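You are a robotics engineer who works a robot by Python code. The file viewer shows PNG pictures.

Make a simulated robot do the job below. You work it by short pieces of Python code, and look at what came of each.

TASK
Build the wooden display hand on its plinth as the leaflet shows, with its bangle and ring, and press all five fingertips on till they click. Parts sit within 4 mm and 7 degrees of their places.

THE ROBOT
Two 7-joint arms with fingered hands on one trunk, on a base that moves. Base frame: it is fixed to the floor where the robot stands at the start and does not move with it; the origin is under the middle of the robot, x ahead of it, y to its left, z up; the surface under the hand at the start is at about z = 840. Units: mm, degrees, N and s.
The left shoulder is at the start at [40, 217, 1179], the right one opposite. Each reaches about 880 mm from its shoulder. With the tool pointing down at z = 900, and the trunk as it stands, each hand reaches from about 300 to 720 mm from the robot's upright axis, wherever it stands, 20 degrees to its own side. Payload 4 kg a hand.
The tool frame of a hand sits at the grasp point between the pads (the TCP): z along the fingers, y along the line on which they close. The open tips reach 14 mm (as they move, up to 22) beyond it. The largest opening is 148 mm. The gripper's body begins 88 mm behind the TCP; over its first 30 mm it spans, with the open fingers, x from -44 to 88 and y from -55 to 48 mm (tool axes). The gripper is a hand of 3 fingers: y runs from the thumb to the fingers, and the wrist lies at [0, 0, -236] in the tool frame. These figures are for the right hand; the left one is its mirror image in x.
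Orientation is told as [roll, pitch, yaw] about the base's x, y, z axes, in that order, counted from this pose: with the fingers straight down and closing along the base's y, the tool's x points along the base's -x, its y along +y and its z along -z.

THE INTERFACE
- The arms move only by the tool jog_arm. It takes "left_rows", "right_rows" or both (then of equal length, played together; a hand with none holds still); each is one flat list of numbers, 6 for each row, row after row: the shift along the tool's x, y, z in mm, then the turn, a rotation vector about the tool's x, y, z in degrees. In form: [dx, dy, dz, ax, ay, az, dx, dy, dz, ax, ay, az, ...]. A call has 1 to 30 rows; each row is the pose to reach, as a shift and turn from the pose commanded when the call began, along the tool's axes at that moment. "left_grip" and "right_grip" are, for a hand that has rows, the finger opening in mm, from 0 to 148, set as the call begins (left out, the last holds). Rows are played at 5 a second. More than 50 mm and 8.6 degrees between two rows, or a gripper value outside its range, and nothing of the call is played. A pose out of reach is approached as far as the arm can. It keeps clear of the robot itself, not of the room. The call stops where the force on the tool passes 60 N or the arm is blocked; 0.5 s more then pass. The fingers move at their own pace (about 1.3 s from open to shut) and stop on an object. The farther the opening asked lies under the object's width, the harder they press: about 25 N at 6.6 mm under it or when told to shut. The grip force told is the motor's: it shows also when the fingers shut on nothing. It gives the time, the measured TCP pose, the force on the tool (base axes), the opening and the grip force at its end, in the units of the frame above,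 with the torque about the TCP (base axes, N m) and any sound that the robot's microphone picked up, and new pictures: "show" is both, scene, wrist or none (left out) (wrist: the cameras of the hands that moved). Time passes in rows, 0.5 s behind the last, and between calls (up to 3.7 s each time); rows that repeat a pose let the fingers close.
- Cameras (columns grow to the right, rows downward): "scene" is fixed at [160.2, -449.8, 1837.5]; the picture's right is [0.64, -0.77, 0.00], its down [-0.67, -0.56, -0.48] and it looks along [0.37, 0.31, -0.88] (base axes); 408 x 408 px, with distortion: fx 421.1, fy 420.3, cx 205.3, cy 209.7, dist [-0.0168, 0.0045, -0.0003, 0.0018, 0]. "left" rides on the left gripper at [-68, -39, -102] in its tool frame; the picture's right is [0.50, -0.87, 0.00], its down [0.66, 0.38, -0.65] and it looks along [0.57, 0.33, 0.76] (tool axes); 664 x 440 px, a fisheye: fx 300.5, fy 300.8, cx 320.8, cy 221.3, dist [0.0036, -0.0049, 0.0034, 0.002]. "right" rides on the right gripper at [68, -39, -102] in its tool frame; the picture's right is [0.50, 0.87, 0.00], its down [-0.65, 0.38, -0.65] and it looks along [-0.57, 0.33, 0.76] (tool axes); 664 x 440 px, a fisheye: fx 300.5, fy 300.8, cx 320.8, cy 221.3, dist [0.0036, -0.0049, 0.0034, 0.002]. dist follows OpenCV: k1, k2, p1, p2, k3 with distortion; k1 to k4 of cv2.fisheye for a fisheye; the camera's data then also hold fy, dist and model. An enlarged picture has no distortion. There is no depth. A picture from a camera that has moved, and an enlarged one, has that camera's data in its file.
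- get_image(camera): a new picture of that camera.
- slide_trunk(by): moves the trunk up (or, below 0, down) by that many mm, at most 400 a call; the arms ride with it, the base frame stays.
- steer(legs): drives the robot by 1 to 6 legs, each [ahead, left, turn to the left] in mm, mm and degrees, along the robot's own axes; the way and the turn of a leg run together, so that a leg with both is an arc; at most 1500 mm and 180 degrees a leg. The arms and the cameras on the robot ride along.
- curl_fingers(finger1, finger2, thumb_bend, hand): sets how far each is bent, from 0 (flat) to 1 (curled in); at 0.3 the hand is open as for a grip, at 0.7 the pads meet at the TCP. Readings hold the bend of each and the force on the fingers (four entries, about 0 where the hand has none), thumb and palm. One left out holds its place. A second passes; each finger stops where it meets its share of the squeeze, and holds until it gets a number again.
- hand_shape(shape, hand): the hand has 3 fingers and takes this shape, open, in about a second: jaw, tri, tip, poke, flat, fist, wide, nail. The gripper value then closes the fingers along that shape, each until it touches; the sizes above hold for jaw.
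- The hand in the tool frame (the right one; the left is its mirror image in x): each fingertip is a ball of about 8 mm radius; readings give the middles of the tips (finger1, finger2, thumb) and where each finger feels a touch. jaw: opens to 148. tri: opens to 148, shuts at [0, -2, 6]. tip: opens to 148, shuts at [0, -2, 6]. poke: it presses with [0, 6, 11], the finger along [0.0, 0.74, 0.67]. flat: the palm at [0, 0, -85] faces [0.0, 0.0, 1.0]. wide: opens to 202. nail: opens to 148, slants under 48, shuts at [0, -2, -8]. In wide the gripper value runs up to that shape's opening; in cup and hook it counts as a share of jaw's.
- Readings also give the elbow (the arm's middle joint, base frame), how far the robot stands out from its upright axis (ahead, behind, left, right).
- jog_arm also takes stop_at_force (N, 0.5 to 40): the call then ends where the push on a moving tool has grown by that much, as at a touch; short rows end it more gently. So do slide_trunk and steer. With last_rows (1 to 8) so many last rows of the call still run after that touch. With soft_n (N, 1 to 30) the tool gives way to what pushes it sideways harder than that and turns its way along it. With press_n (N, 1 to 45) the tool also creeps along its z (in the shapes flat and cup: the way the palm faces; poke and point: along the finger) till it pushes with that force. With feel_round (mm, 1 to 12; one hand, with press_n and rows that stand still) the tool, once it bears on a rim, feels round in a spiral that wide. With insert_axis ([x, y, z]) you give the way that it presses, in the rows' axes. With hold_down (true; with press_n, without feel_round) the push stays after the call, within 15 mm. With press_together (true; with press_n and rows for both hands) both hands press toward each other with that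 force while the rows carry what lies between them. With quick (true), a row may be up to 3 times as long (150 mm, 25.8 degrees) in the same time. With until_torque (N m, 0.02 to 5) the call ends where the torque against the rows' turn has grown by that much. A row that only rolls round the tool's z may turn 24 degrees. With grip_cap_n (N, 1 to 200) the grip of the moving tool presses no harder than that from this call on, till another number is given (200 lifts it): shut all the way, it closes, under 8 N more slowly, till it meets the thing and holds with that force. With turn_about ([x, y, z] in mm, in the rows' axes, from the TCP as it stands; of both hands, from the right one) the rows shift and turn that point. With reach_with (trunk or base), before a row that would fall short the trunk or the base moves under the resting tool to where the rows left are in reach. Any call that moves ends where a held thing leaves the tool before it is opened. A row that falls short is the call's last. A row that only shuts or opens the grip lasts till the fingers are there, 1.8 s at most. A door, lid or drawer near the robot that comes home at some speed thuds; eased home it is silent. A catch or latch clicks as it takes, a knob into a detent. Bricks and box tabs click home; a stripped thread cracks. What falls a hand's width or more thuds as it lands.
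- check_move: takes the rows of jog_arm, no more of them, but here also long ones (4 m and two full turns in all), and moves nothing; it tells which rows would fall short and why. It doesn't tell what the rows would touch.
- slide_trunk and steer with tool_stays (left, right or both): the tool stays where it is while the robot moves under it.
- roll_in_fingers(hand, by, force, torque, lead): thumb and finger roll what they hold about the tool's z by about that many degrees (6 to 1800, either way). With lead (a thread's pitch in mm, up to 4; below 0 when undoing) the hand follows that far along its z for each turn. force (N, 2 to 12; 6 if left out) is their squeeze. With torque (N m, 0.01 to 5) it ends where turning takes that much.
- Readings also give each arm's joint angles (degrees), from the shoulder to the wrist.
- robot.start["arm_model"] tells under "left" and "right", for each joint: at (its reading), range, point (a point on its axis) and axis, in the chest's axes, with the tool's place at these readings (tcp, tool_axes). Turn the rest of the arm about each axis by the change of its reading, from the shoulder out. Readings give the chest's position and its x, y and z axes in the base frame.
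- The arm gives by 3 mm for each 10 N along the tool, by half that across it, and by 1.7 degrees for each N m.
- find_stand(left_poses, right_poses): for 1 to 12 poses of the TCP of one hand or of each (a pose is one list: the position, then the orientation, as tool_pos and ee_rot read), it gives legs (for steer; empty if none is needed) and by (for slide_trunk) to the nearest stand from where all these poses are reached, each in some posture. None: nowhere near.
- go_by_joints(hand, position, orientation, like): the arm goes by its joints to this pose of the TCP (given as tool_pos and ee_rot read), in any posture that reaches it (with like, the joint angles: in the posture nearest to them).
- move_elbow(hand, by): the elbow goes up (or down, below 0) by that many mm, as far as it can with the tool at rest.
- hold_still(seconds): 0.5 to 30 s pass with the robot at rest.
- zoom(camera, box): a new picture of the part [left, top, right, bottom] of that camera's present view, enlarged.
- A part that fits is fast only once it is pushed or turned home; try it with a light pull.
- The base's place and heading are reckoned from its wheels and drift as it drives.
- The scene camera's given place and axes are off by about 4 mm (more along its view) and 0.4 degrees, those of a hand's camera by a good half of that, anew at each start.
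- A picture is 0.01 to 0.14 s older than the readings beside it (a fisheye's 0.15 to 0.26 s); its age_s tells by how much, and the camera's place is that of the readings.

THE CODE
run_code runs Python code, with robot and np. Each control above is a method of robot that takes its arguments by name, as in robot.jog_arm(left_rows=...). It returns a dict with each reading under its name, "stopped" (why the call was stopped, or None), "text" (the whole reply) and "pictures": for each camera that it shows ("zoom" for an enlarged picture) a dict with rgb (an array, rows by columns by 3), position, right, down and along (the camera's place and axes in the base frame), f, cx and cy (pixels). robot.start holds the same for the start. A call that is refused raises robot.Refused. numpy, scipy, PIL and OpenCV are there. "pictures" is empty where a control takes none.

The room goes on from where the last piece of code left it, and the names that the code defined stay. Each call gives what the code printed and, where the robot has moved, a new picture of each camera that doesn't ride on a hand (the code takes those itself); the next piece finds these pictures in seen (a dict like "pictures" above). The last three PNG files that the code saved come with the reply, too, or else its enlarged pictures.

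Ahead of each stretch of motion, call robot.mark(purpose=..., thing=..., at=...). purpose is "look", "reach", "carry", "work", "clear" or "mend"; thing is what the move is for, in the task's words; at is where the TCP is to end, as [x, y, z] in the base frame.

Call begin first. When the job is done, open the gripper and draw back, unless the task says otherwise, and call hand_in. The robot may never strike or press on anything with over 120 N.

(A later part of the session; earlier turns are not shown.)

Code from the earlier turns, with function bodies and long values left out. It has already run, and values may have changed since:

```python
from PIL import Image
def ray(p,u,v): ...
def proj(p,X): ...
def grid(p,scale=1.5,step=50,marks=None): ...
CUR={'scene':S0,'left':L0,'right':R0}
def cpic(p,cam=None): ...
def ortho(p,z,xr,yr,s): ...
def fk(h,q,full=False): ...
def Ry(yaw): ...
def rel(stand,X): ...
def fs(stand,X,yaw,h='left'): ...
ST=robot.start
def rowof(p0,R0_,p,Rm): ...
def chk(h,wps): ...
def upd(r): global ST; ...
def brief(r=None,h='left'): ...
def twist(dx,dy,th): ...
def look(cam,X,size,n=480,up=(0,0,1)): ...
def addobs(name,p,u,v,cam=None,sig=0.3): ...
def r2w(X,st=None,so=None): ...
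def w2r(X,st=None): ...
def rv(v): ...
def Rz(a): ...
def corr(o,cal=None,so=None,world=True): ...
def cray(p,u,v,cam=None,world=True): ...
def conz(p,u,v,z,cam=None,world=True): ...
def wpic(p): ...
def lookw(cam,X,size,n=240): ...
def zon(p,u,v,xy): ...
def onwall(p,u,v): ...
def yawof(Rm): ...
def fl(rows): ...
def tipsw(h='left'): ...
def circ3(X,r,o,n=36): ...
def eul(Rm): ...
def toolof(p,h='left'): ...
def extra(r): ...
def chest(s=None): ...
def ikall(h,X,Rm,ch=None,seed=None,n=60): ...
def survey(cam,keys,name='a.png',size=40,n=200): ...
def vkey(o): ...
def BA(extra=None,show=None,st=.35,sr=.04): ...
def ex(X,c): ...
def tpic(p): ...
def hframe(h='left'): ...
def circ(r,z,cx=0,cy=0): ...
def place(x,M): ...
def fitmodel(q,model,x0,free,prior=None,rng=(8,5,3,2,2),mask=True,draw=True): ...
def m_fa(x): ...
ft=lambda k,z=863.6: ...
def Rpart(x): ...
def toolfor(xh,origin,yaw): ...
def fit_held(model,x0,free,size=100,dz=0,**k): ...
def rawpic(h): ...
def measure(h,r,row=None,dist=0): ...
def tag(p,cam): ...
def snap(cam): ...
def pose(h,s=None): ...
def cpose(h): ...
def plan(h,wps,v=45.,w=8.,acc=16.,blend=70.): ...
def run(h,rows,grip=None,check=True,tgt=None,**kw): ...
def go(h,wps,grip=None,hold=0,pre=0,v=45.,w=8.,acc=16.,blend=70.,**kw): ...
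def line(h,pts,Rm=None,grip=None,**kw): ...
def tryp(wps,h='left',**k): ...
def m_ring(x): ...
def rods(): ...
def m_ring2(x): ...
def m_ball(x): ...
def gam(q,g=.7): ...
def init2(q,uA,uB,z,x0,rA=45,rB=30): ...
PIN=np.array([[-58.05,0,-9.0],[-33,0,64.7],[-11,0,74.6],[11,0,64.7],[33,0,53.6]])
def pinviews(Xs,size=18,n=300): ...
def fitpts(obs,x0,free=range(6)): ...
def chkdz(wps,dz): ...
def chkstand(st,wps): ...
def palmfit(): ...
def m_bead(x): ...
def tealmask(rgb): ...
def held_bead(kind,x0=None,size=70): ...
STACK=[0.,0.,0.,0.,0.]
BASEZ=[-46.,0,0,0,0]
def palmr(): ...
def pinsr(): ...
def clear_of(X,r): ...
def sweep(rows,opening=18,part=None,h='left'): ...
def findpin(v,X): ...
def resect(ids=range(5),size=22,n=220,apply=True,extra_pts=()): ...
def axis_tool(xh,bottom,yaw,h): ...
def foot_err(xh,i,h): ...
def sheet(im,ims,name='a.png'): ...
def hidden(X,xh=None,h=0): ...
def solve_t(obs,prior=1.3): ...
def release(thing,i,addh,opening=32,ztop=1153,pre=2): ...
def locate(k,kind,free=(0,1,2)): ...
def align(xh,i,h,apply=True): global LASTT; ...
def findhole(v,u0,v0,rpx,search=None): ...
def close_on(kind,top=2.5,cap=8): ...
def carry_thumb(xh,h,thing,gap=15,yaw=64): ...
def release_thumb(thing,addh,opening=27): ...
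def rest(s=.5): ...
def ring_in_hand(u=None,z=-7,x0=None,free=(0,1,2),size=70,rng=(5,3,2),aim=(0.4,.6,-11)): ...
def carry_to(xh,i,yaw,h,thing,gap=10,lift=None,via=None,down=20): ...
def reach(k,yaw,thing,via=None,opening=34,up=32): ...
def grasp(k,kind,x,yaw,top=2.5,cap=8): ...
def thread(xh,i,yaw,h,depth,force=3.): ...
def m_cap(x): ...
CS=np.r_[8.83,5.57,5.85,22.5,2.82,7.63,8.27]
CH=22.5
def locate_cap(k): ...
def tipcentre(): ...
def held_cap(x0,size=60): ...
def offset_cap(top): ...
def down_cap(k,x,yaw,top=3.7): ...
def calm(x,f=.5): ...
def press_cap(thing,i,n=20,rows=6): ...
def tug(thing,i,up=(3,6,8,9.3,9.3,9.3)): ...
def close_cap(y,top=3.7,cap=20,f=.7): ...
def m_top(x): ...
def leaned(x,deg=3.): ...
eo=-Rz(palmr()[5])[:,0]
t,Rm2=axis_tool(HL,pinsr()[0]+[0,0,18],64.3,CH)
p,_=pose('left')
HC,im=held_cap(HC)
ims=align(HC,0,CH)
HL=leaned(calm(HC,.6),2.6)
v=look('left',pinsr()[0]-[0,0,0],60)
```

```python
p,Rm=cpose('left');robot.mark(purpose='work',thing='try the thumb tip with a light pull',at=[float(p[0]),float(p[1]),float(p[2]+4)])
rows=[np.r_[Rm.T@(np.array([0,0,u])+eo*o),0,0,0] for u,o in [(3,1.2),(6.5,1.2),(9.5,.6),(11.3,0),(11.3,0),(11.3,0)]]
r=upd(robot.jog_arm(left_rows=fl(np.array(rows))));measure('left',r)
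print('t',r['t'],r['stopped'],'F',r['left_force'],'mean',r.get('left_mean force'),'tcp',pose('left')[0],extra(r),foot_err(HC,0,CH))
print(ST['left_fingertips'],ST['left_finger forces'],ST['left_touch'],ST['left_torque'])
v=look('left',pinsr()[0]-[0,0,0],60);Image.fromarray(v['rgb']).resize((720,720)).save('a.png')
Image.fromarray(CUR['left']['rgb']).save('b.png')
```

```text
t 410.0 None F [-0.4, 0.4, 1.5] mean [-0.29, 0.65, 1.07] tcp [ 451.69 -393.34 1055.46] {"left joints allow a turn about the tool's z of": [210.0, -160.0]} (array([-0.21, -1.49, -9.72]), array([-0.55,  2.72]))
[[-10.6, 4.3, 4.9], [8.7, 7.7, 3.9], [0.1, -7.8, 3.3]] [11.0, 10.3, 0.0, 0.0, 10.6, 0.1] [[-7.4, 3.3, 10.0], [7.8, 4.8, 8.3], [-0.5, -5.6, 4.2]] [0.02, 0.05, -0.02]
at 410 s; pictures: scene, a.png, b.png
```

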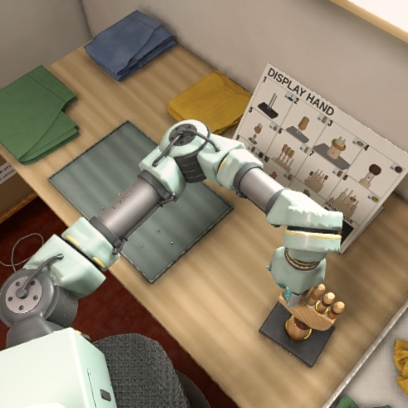

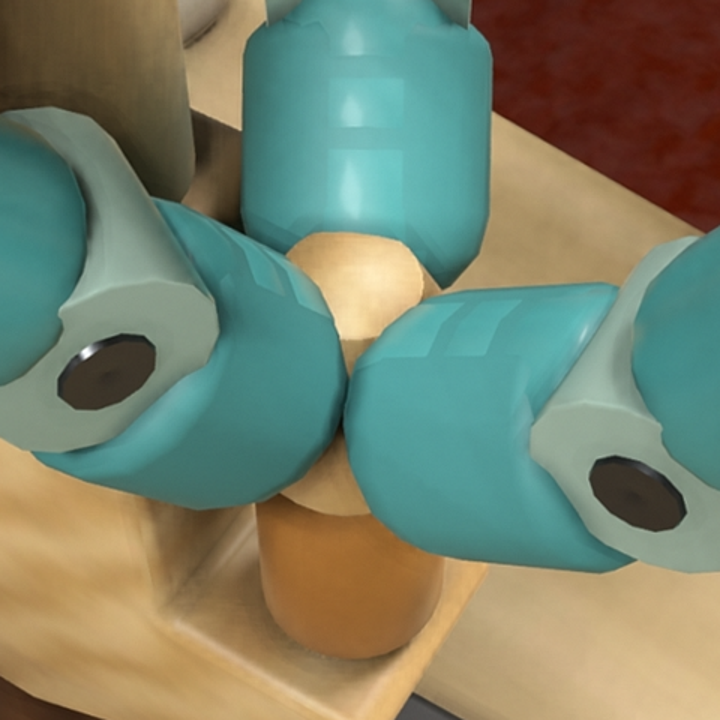

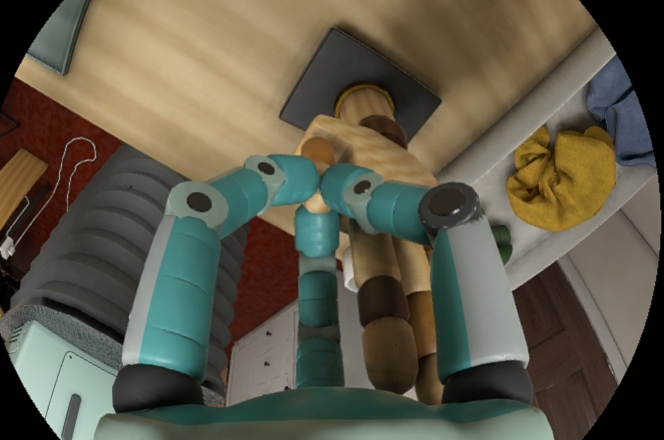

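```python
r=tug('the thumb tip',0,up=(1.5,2.5,2.5,2.5))
print(ST['left_fingertips'],ST['left_finger forces'],ST['left_touch'],ST['left_torque'])
v=look('left',pinsr()[0]-[0,0,0],60);Image.fromarray(v['rgb']).resize((720,720)).save('a.png')
```

```text
t 410.9 None F [-0.3, -1.0, -2.9] mean [0.04, -1.05, -1.8] tcp [ 452.26 -393.71 1056.44] {"left joints allow a turn about the tool's z of": [210.0, -160.0]} (array([ 0.29, -1.89, -8.73]), array([-0.4 ,  2.81]))
[[-10.6, 4.3, 4.9], [8.7, 7.7, 3.9], [0.1, -7.8, 3.3]] [9.9, 10.5, 0.1, 0.0, 10.9, 0.0] [[-6.6, 4.1, 10.1], [8.3, 4.5, 8.9], [0.0, -6.7, 3.7]] [0.01, 0.01, -0.04]
at 411 s; pictures: scene, a.png
```

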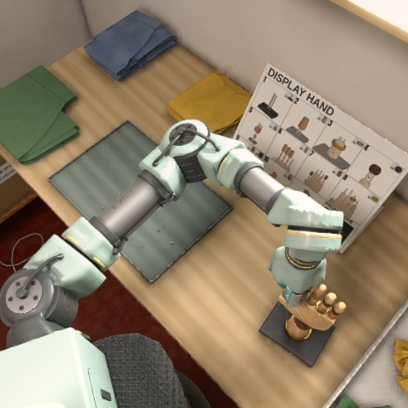

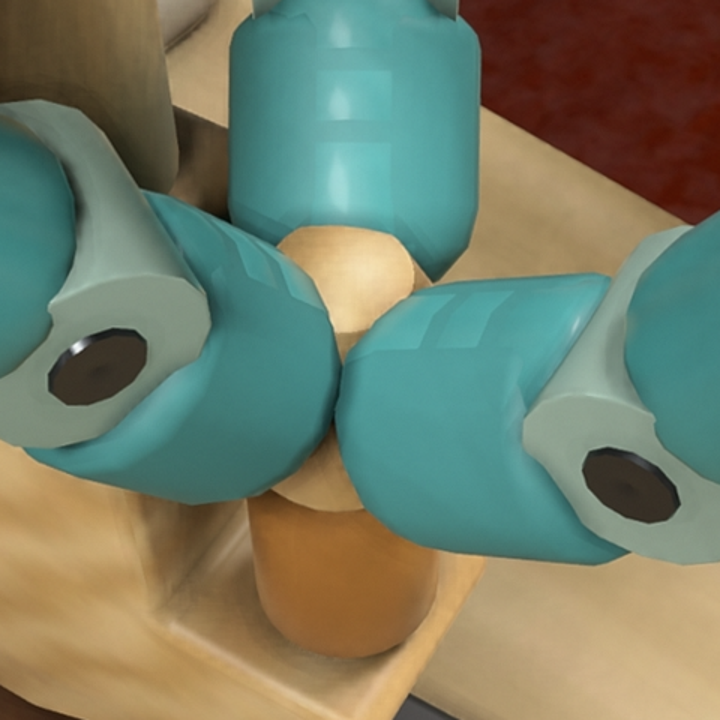

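```python
p,Rm=cpose('left');t=p+eo*70+[0,0,50]
robot.mark(purpose='clear',thing='let go of the thumb tip and draw back',at=[float(a) for a in t])
pre=[rowof(p,Rm,p+eo*1.5-[0,0,.7],Rm),rowof(p,Rm,p+eo*2.2,Rm),rowof(p,Rm,p+eo*2.5+[0,0,2],Rm)]
rows=plan('left',[(p+eo*5+[0,0,28],Rm),(t,64.3)],v=30,acc=10,blend=8)
rows=np.array(rows);rows[0,:3]+=Rm.T@(eo*2);rows[1,:3]+=Rm.T@(eo*1.0)
print(np.round(rows[:,:3]@Rm.T,1))
STACK[0]+=CH
r=run('left',np.r_[pre,rows,rows[-1:],rows[-1:]],grip=16.5,grip_cap_n=200)
measure('left',r)
v=look('left',place(palmr(),np.array([[-10,0,0]]))[0],260,700)
Image.fromarray(v['rgb']).save('a.png');Image.fromarray(CUR['left']['rgb']).save('b.png')
snap('scene');s=look('scene',r2w(place(palmr(),np.array([[-5,0,-50]]))[0])+[4,-8,0],260,700);Image.fromarray(s['rgb']).save('c.png')
```

```text
[[-0.2  3.3  7.4]
 [-0.4  5.5 23.4]
 [-1.7 25.7 35. ]
 [-3.3 48.7 42.8]
 [-4.3 63.4 47.8]
 [-4.7 69.8 50. ]]
t 413.2 stop None n 11 tcp [ 447.96 -322.52 1107.13] [-0.32  0.11 63.93] inn [0.66 2.07 1.07] F [-0.8, 0.3, -0.1] w 16.4 gf 0.0 q [104, 41, -77, 110, -122, 135, 26]
at 413 s; pictures: scene, a.png, b.png, c.png
```

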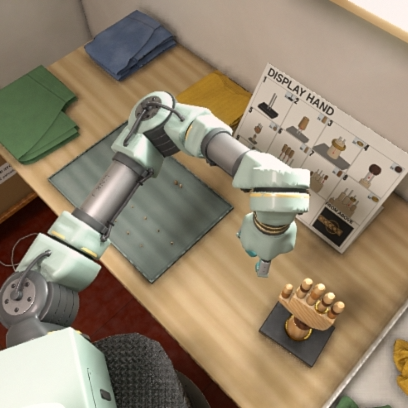

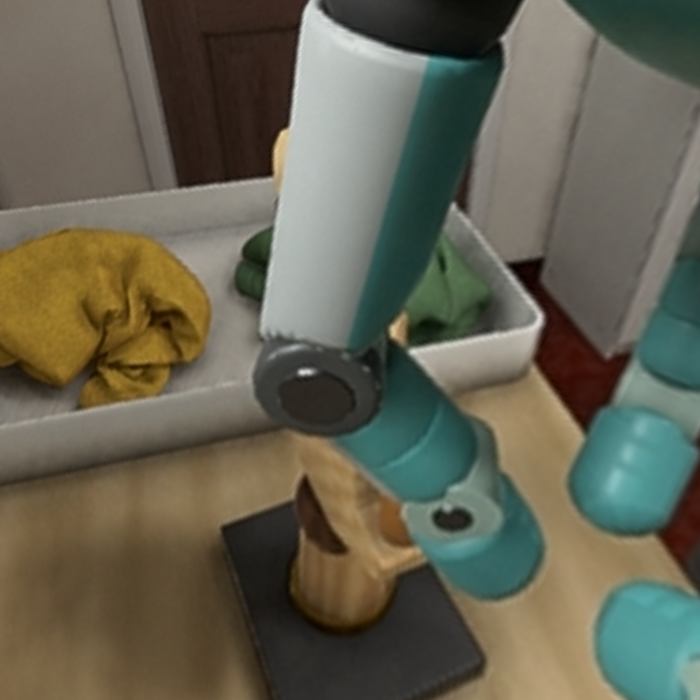

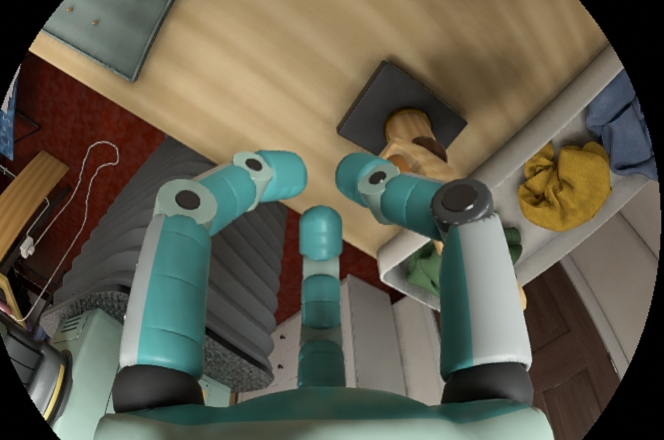

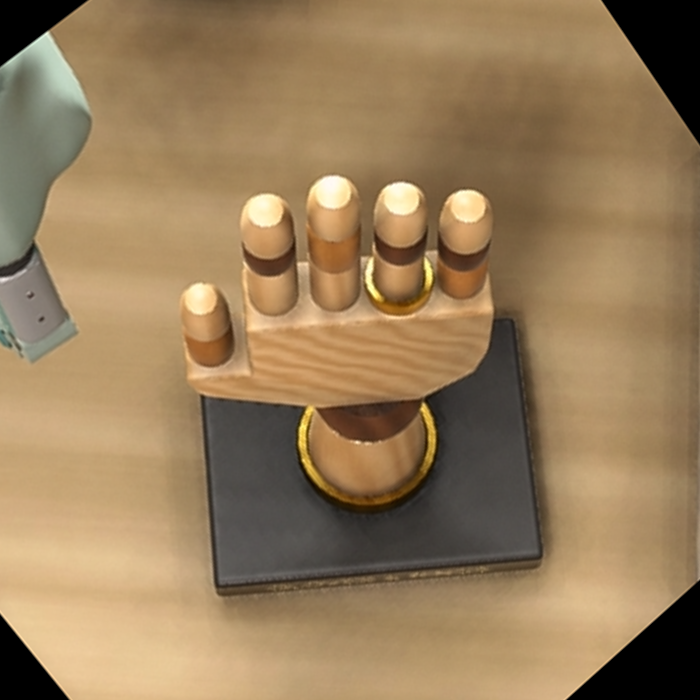

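```python
t=np.array([320,-250,1130.])
wp=[(np.array([425,-275,1120.]),80),(t,122)]
rows=plan('left',wp,blend=60);print(len(rows),robot.check_move(left_rows=fl(rows))['text'][:200],sweep(rows,148))
robot.mark(purpose='clear',thing='open the gripper and draw back from the display hand',at=[float(a) for a in t])
go('left',wp,blend=60,grip=148,hold=2)
rest(1.)
v=look('left',place(palmr(),np.array([[-10,0,-55]]))[0],300,800);vv=v
Image.fromarray(v['rgb']).save('a.png')
v1=look('left',place(palmr(),np.array([[-10,0,30]]))[0],140,600);v2=look('left',place(palmr(),np.array([[0,0,-135]]))[0],150,600)
Image.fromarray(np.concatenate([v1['rgb'],v2['rgb']],1)).save('b.png')
```

```text
10 every row is in reach
left fingertips at the last pose, as now bent (base frame): [[305.0, -244.0, 1125.0], [320.0, -268.0, 1125.0], [333.0, -243.0, 1125.0]] (np.float64(70.5), (0, 0))
t 415.8 stop None n 12 tcp [ 319.41 -250.54 1130.66] [ -0.17  -0.39 122.32] inn [-0.82 -0.75  0.91] F [0.6, 0.1, -0.1] w 147.4 gf 0.0 q [102, 42, -57, 136, -108, 142, 110]
at 417 s; pictures: scene, a.png, b.png
```

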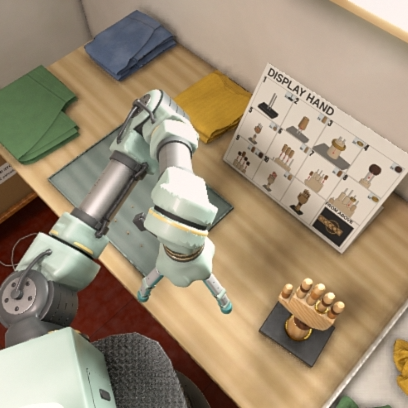

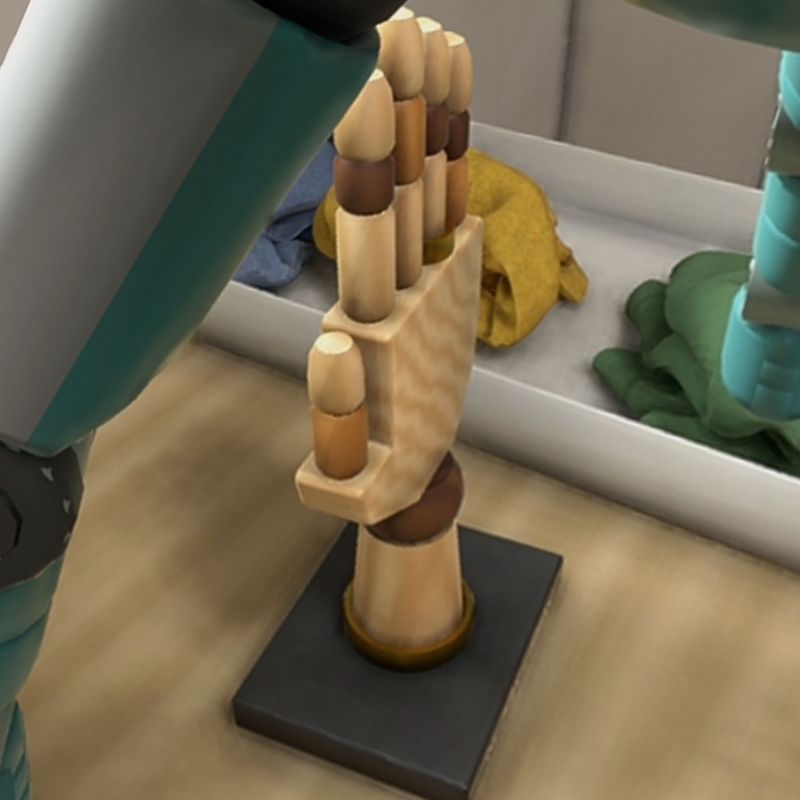

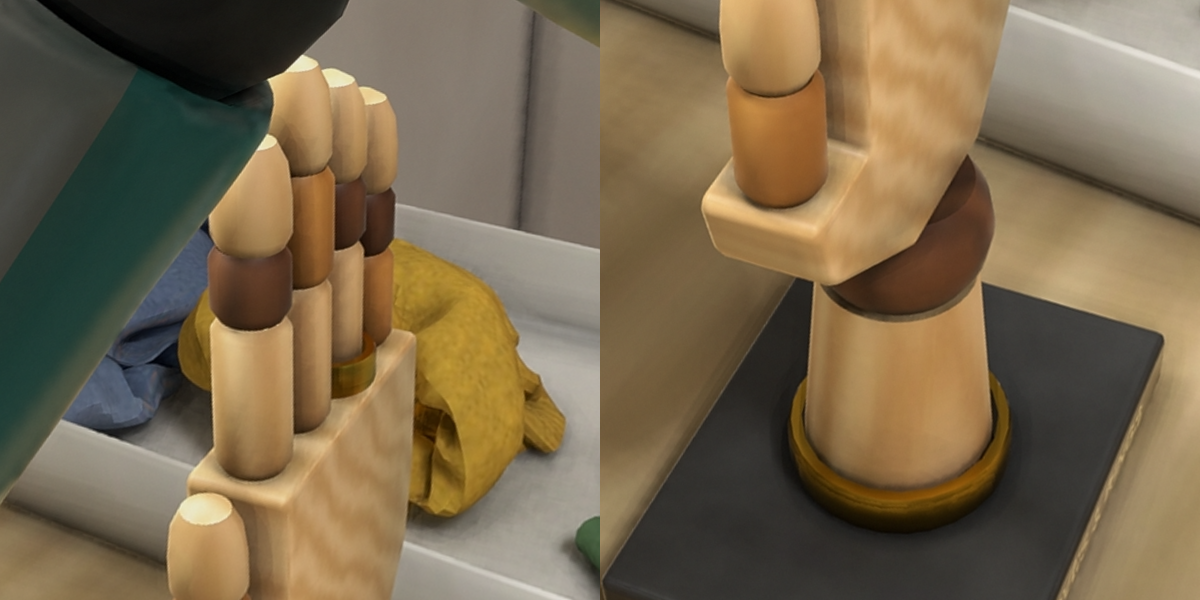

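```python
snap('scene');snap('left')
TOP=np.c_[PIN[:,0],np.zeros(5),np.array(BASEZ)+np.array(STACK)];Tw=np.array([r2w(a) for a in place(palmr(),TOP)]);ims=[];got=[]
for i in range(5):
    qs=wpic(look('scene',Tw[i]+[4,-8,-10],60,300))
    xs,es,ms=fitmodel(qs,m_cap,np.r_[Tw[i],0,0,0,CS],[0,1],rng=(12,8,5,3),mask=False)
    ql=wpic(look('left',w2r(Tw[i])-[0,0,10],60,300))
    xl,el,ml=fitmodel(ql,m_cap,xs,[0,2],rng=(8,5,3,2))
    rs=[ray(qs,*proj(qs,xs[:3])),ray(ql,*proj(ql,xl[:3]))]
    A=sum(np.eye(3)-np.outer(d,d) for o,d in rs);X=np.linalg.solve(A,sum((np.eye(3)-np.outer(d,d))@o for o,d in rs));got.append(X)
    print(i,'top',X,'minus expected',X-Tw[i],'e %.2f %.2f'%(es,el))
    ims.append(np.concatenate([grid(qs,1,999,ms),grid(ql,1,999,ml)],0))
Image.fromarray(np.concatenate(ims,1)).save('a.png')
s0=robot.start['pictures']['scene']['rgb'];s1=CUR['scene']['rgb']
Image.fromarray(np.concatenate([s0,s1],1).astype(np.uint8)).resize((1428,714),Image.LANCZOS).save('b.png')
z=robot.zoom(camera='scene',box=[282,172,362,252])['pictures']['zoom']['rgb']
s=look('scene',r2w(place(palmr(),np.array([[-5,0,-50]]))[0])+[4,-8,0],240,700)
Image.fromarray(np.concatenate([np.array(Image.fromarray(z).resize((700,700),Image.LANCZOS)),s['rgb']],1)).save('c.png')
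```

```text
0 top [ 456.05 -396.36 1054.98] minus expected [ 0.57  0.29 -1.71] e 0.75 0.49
1 top [ 457.83 -421.68 1129.1 ] minus expected [ 0.48 -0.05 -1.59] e 0.25 0.27
2 top [ 459.45 -443.62 1139.22] minus expected [ 0.44 -0.04 -1.47] e 0.25 0.38
3 top [ 460.92 -465.47 1129.72] minus expected [ 0.26  0.05 -0.97] e 0.27 1.18
4 top [ 462.45 -487.52 1118.34] minus expected [ 0.14 -0.07 -1.35] e 0.26 0.65
at 417 s; pictures: a.png, b.png, c.png
```

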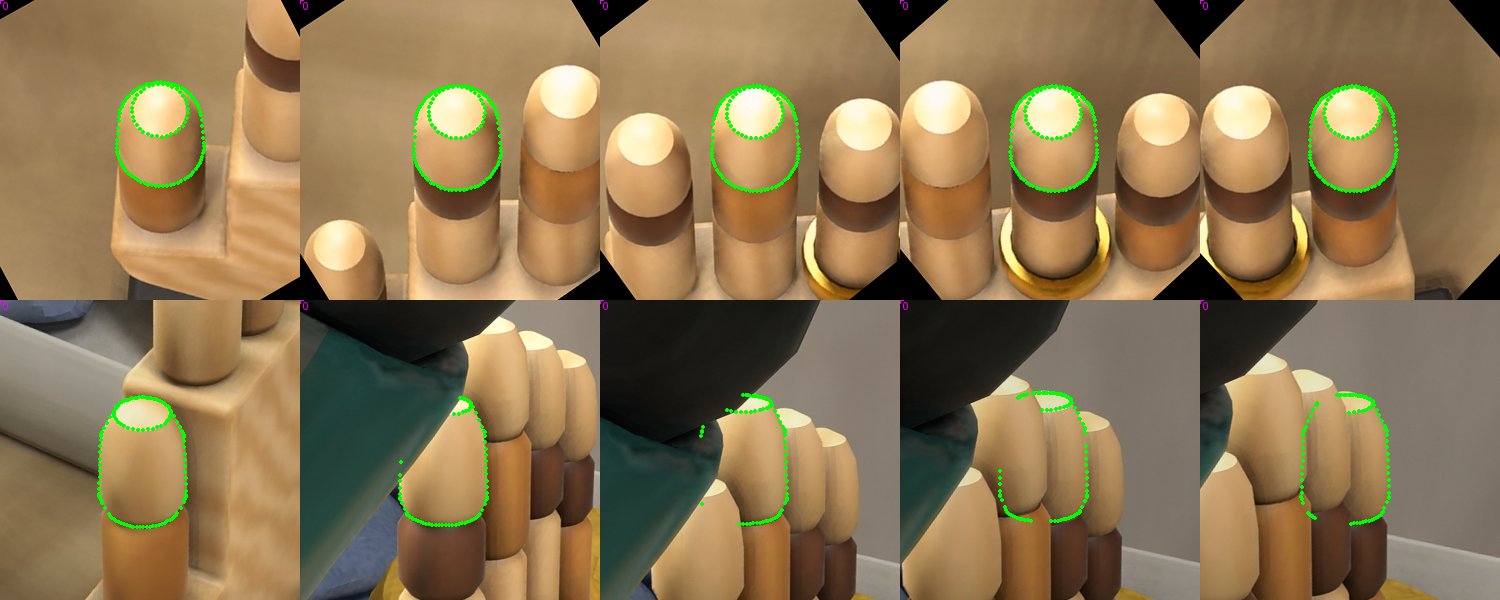

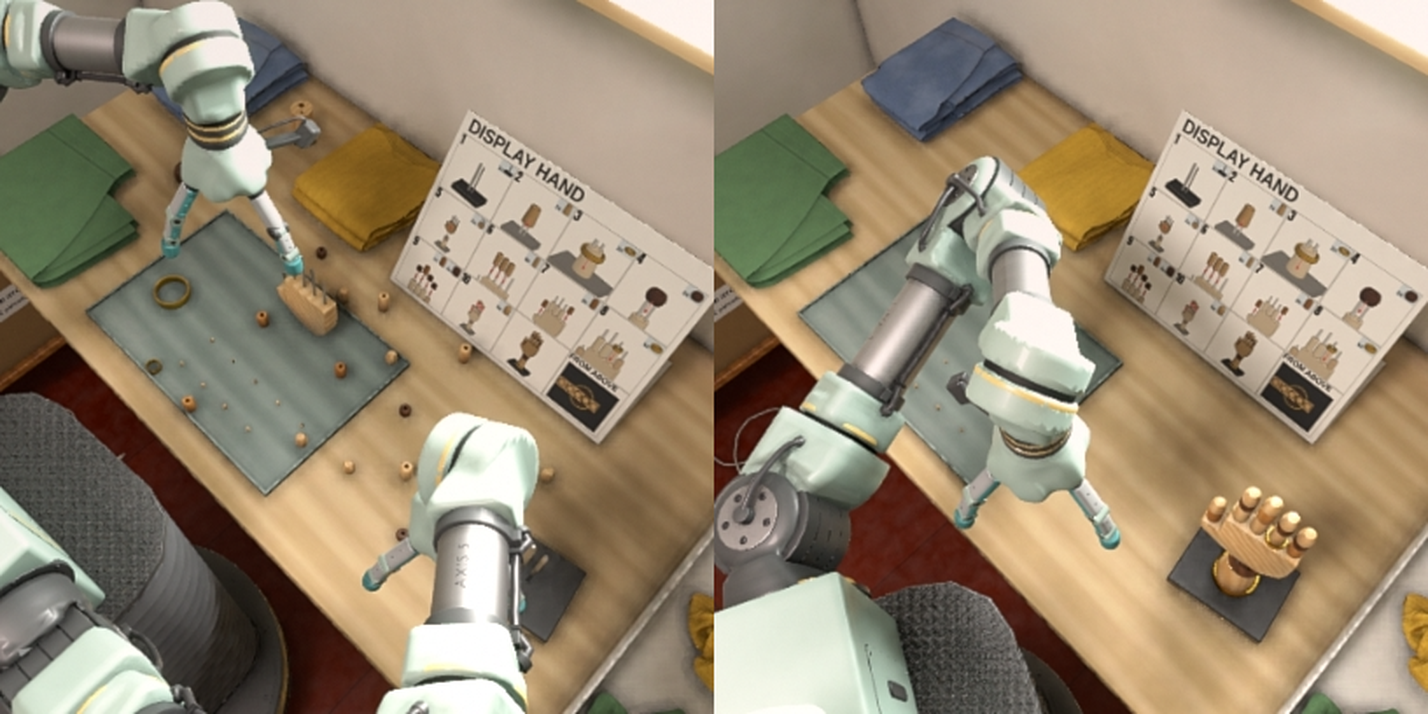

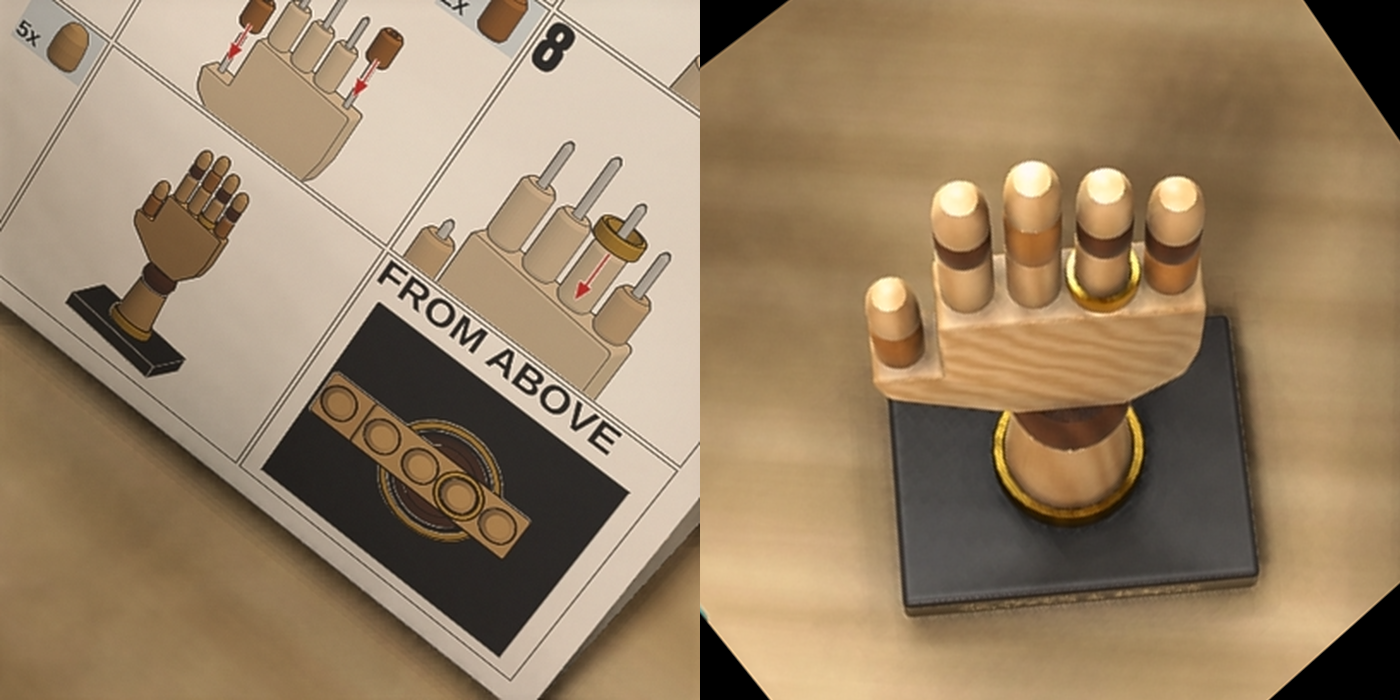

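Request:
hand_in()

```text
Handed in.
```

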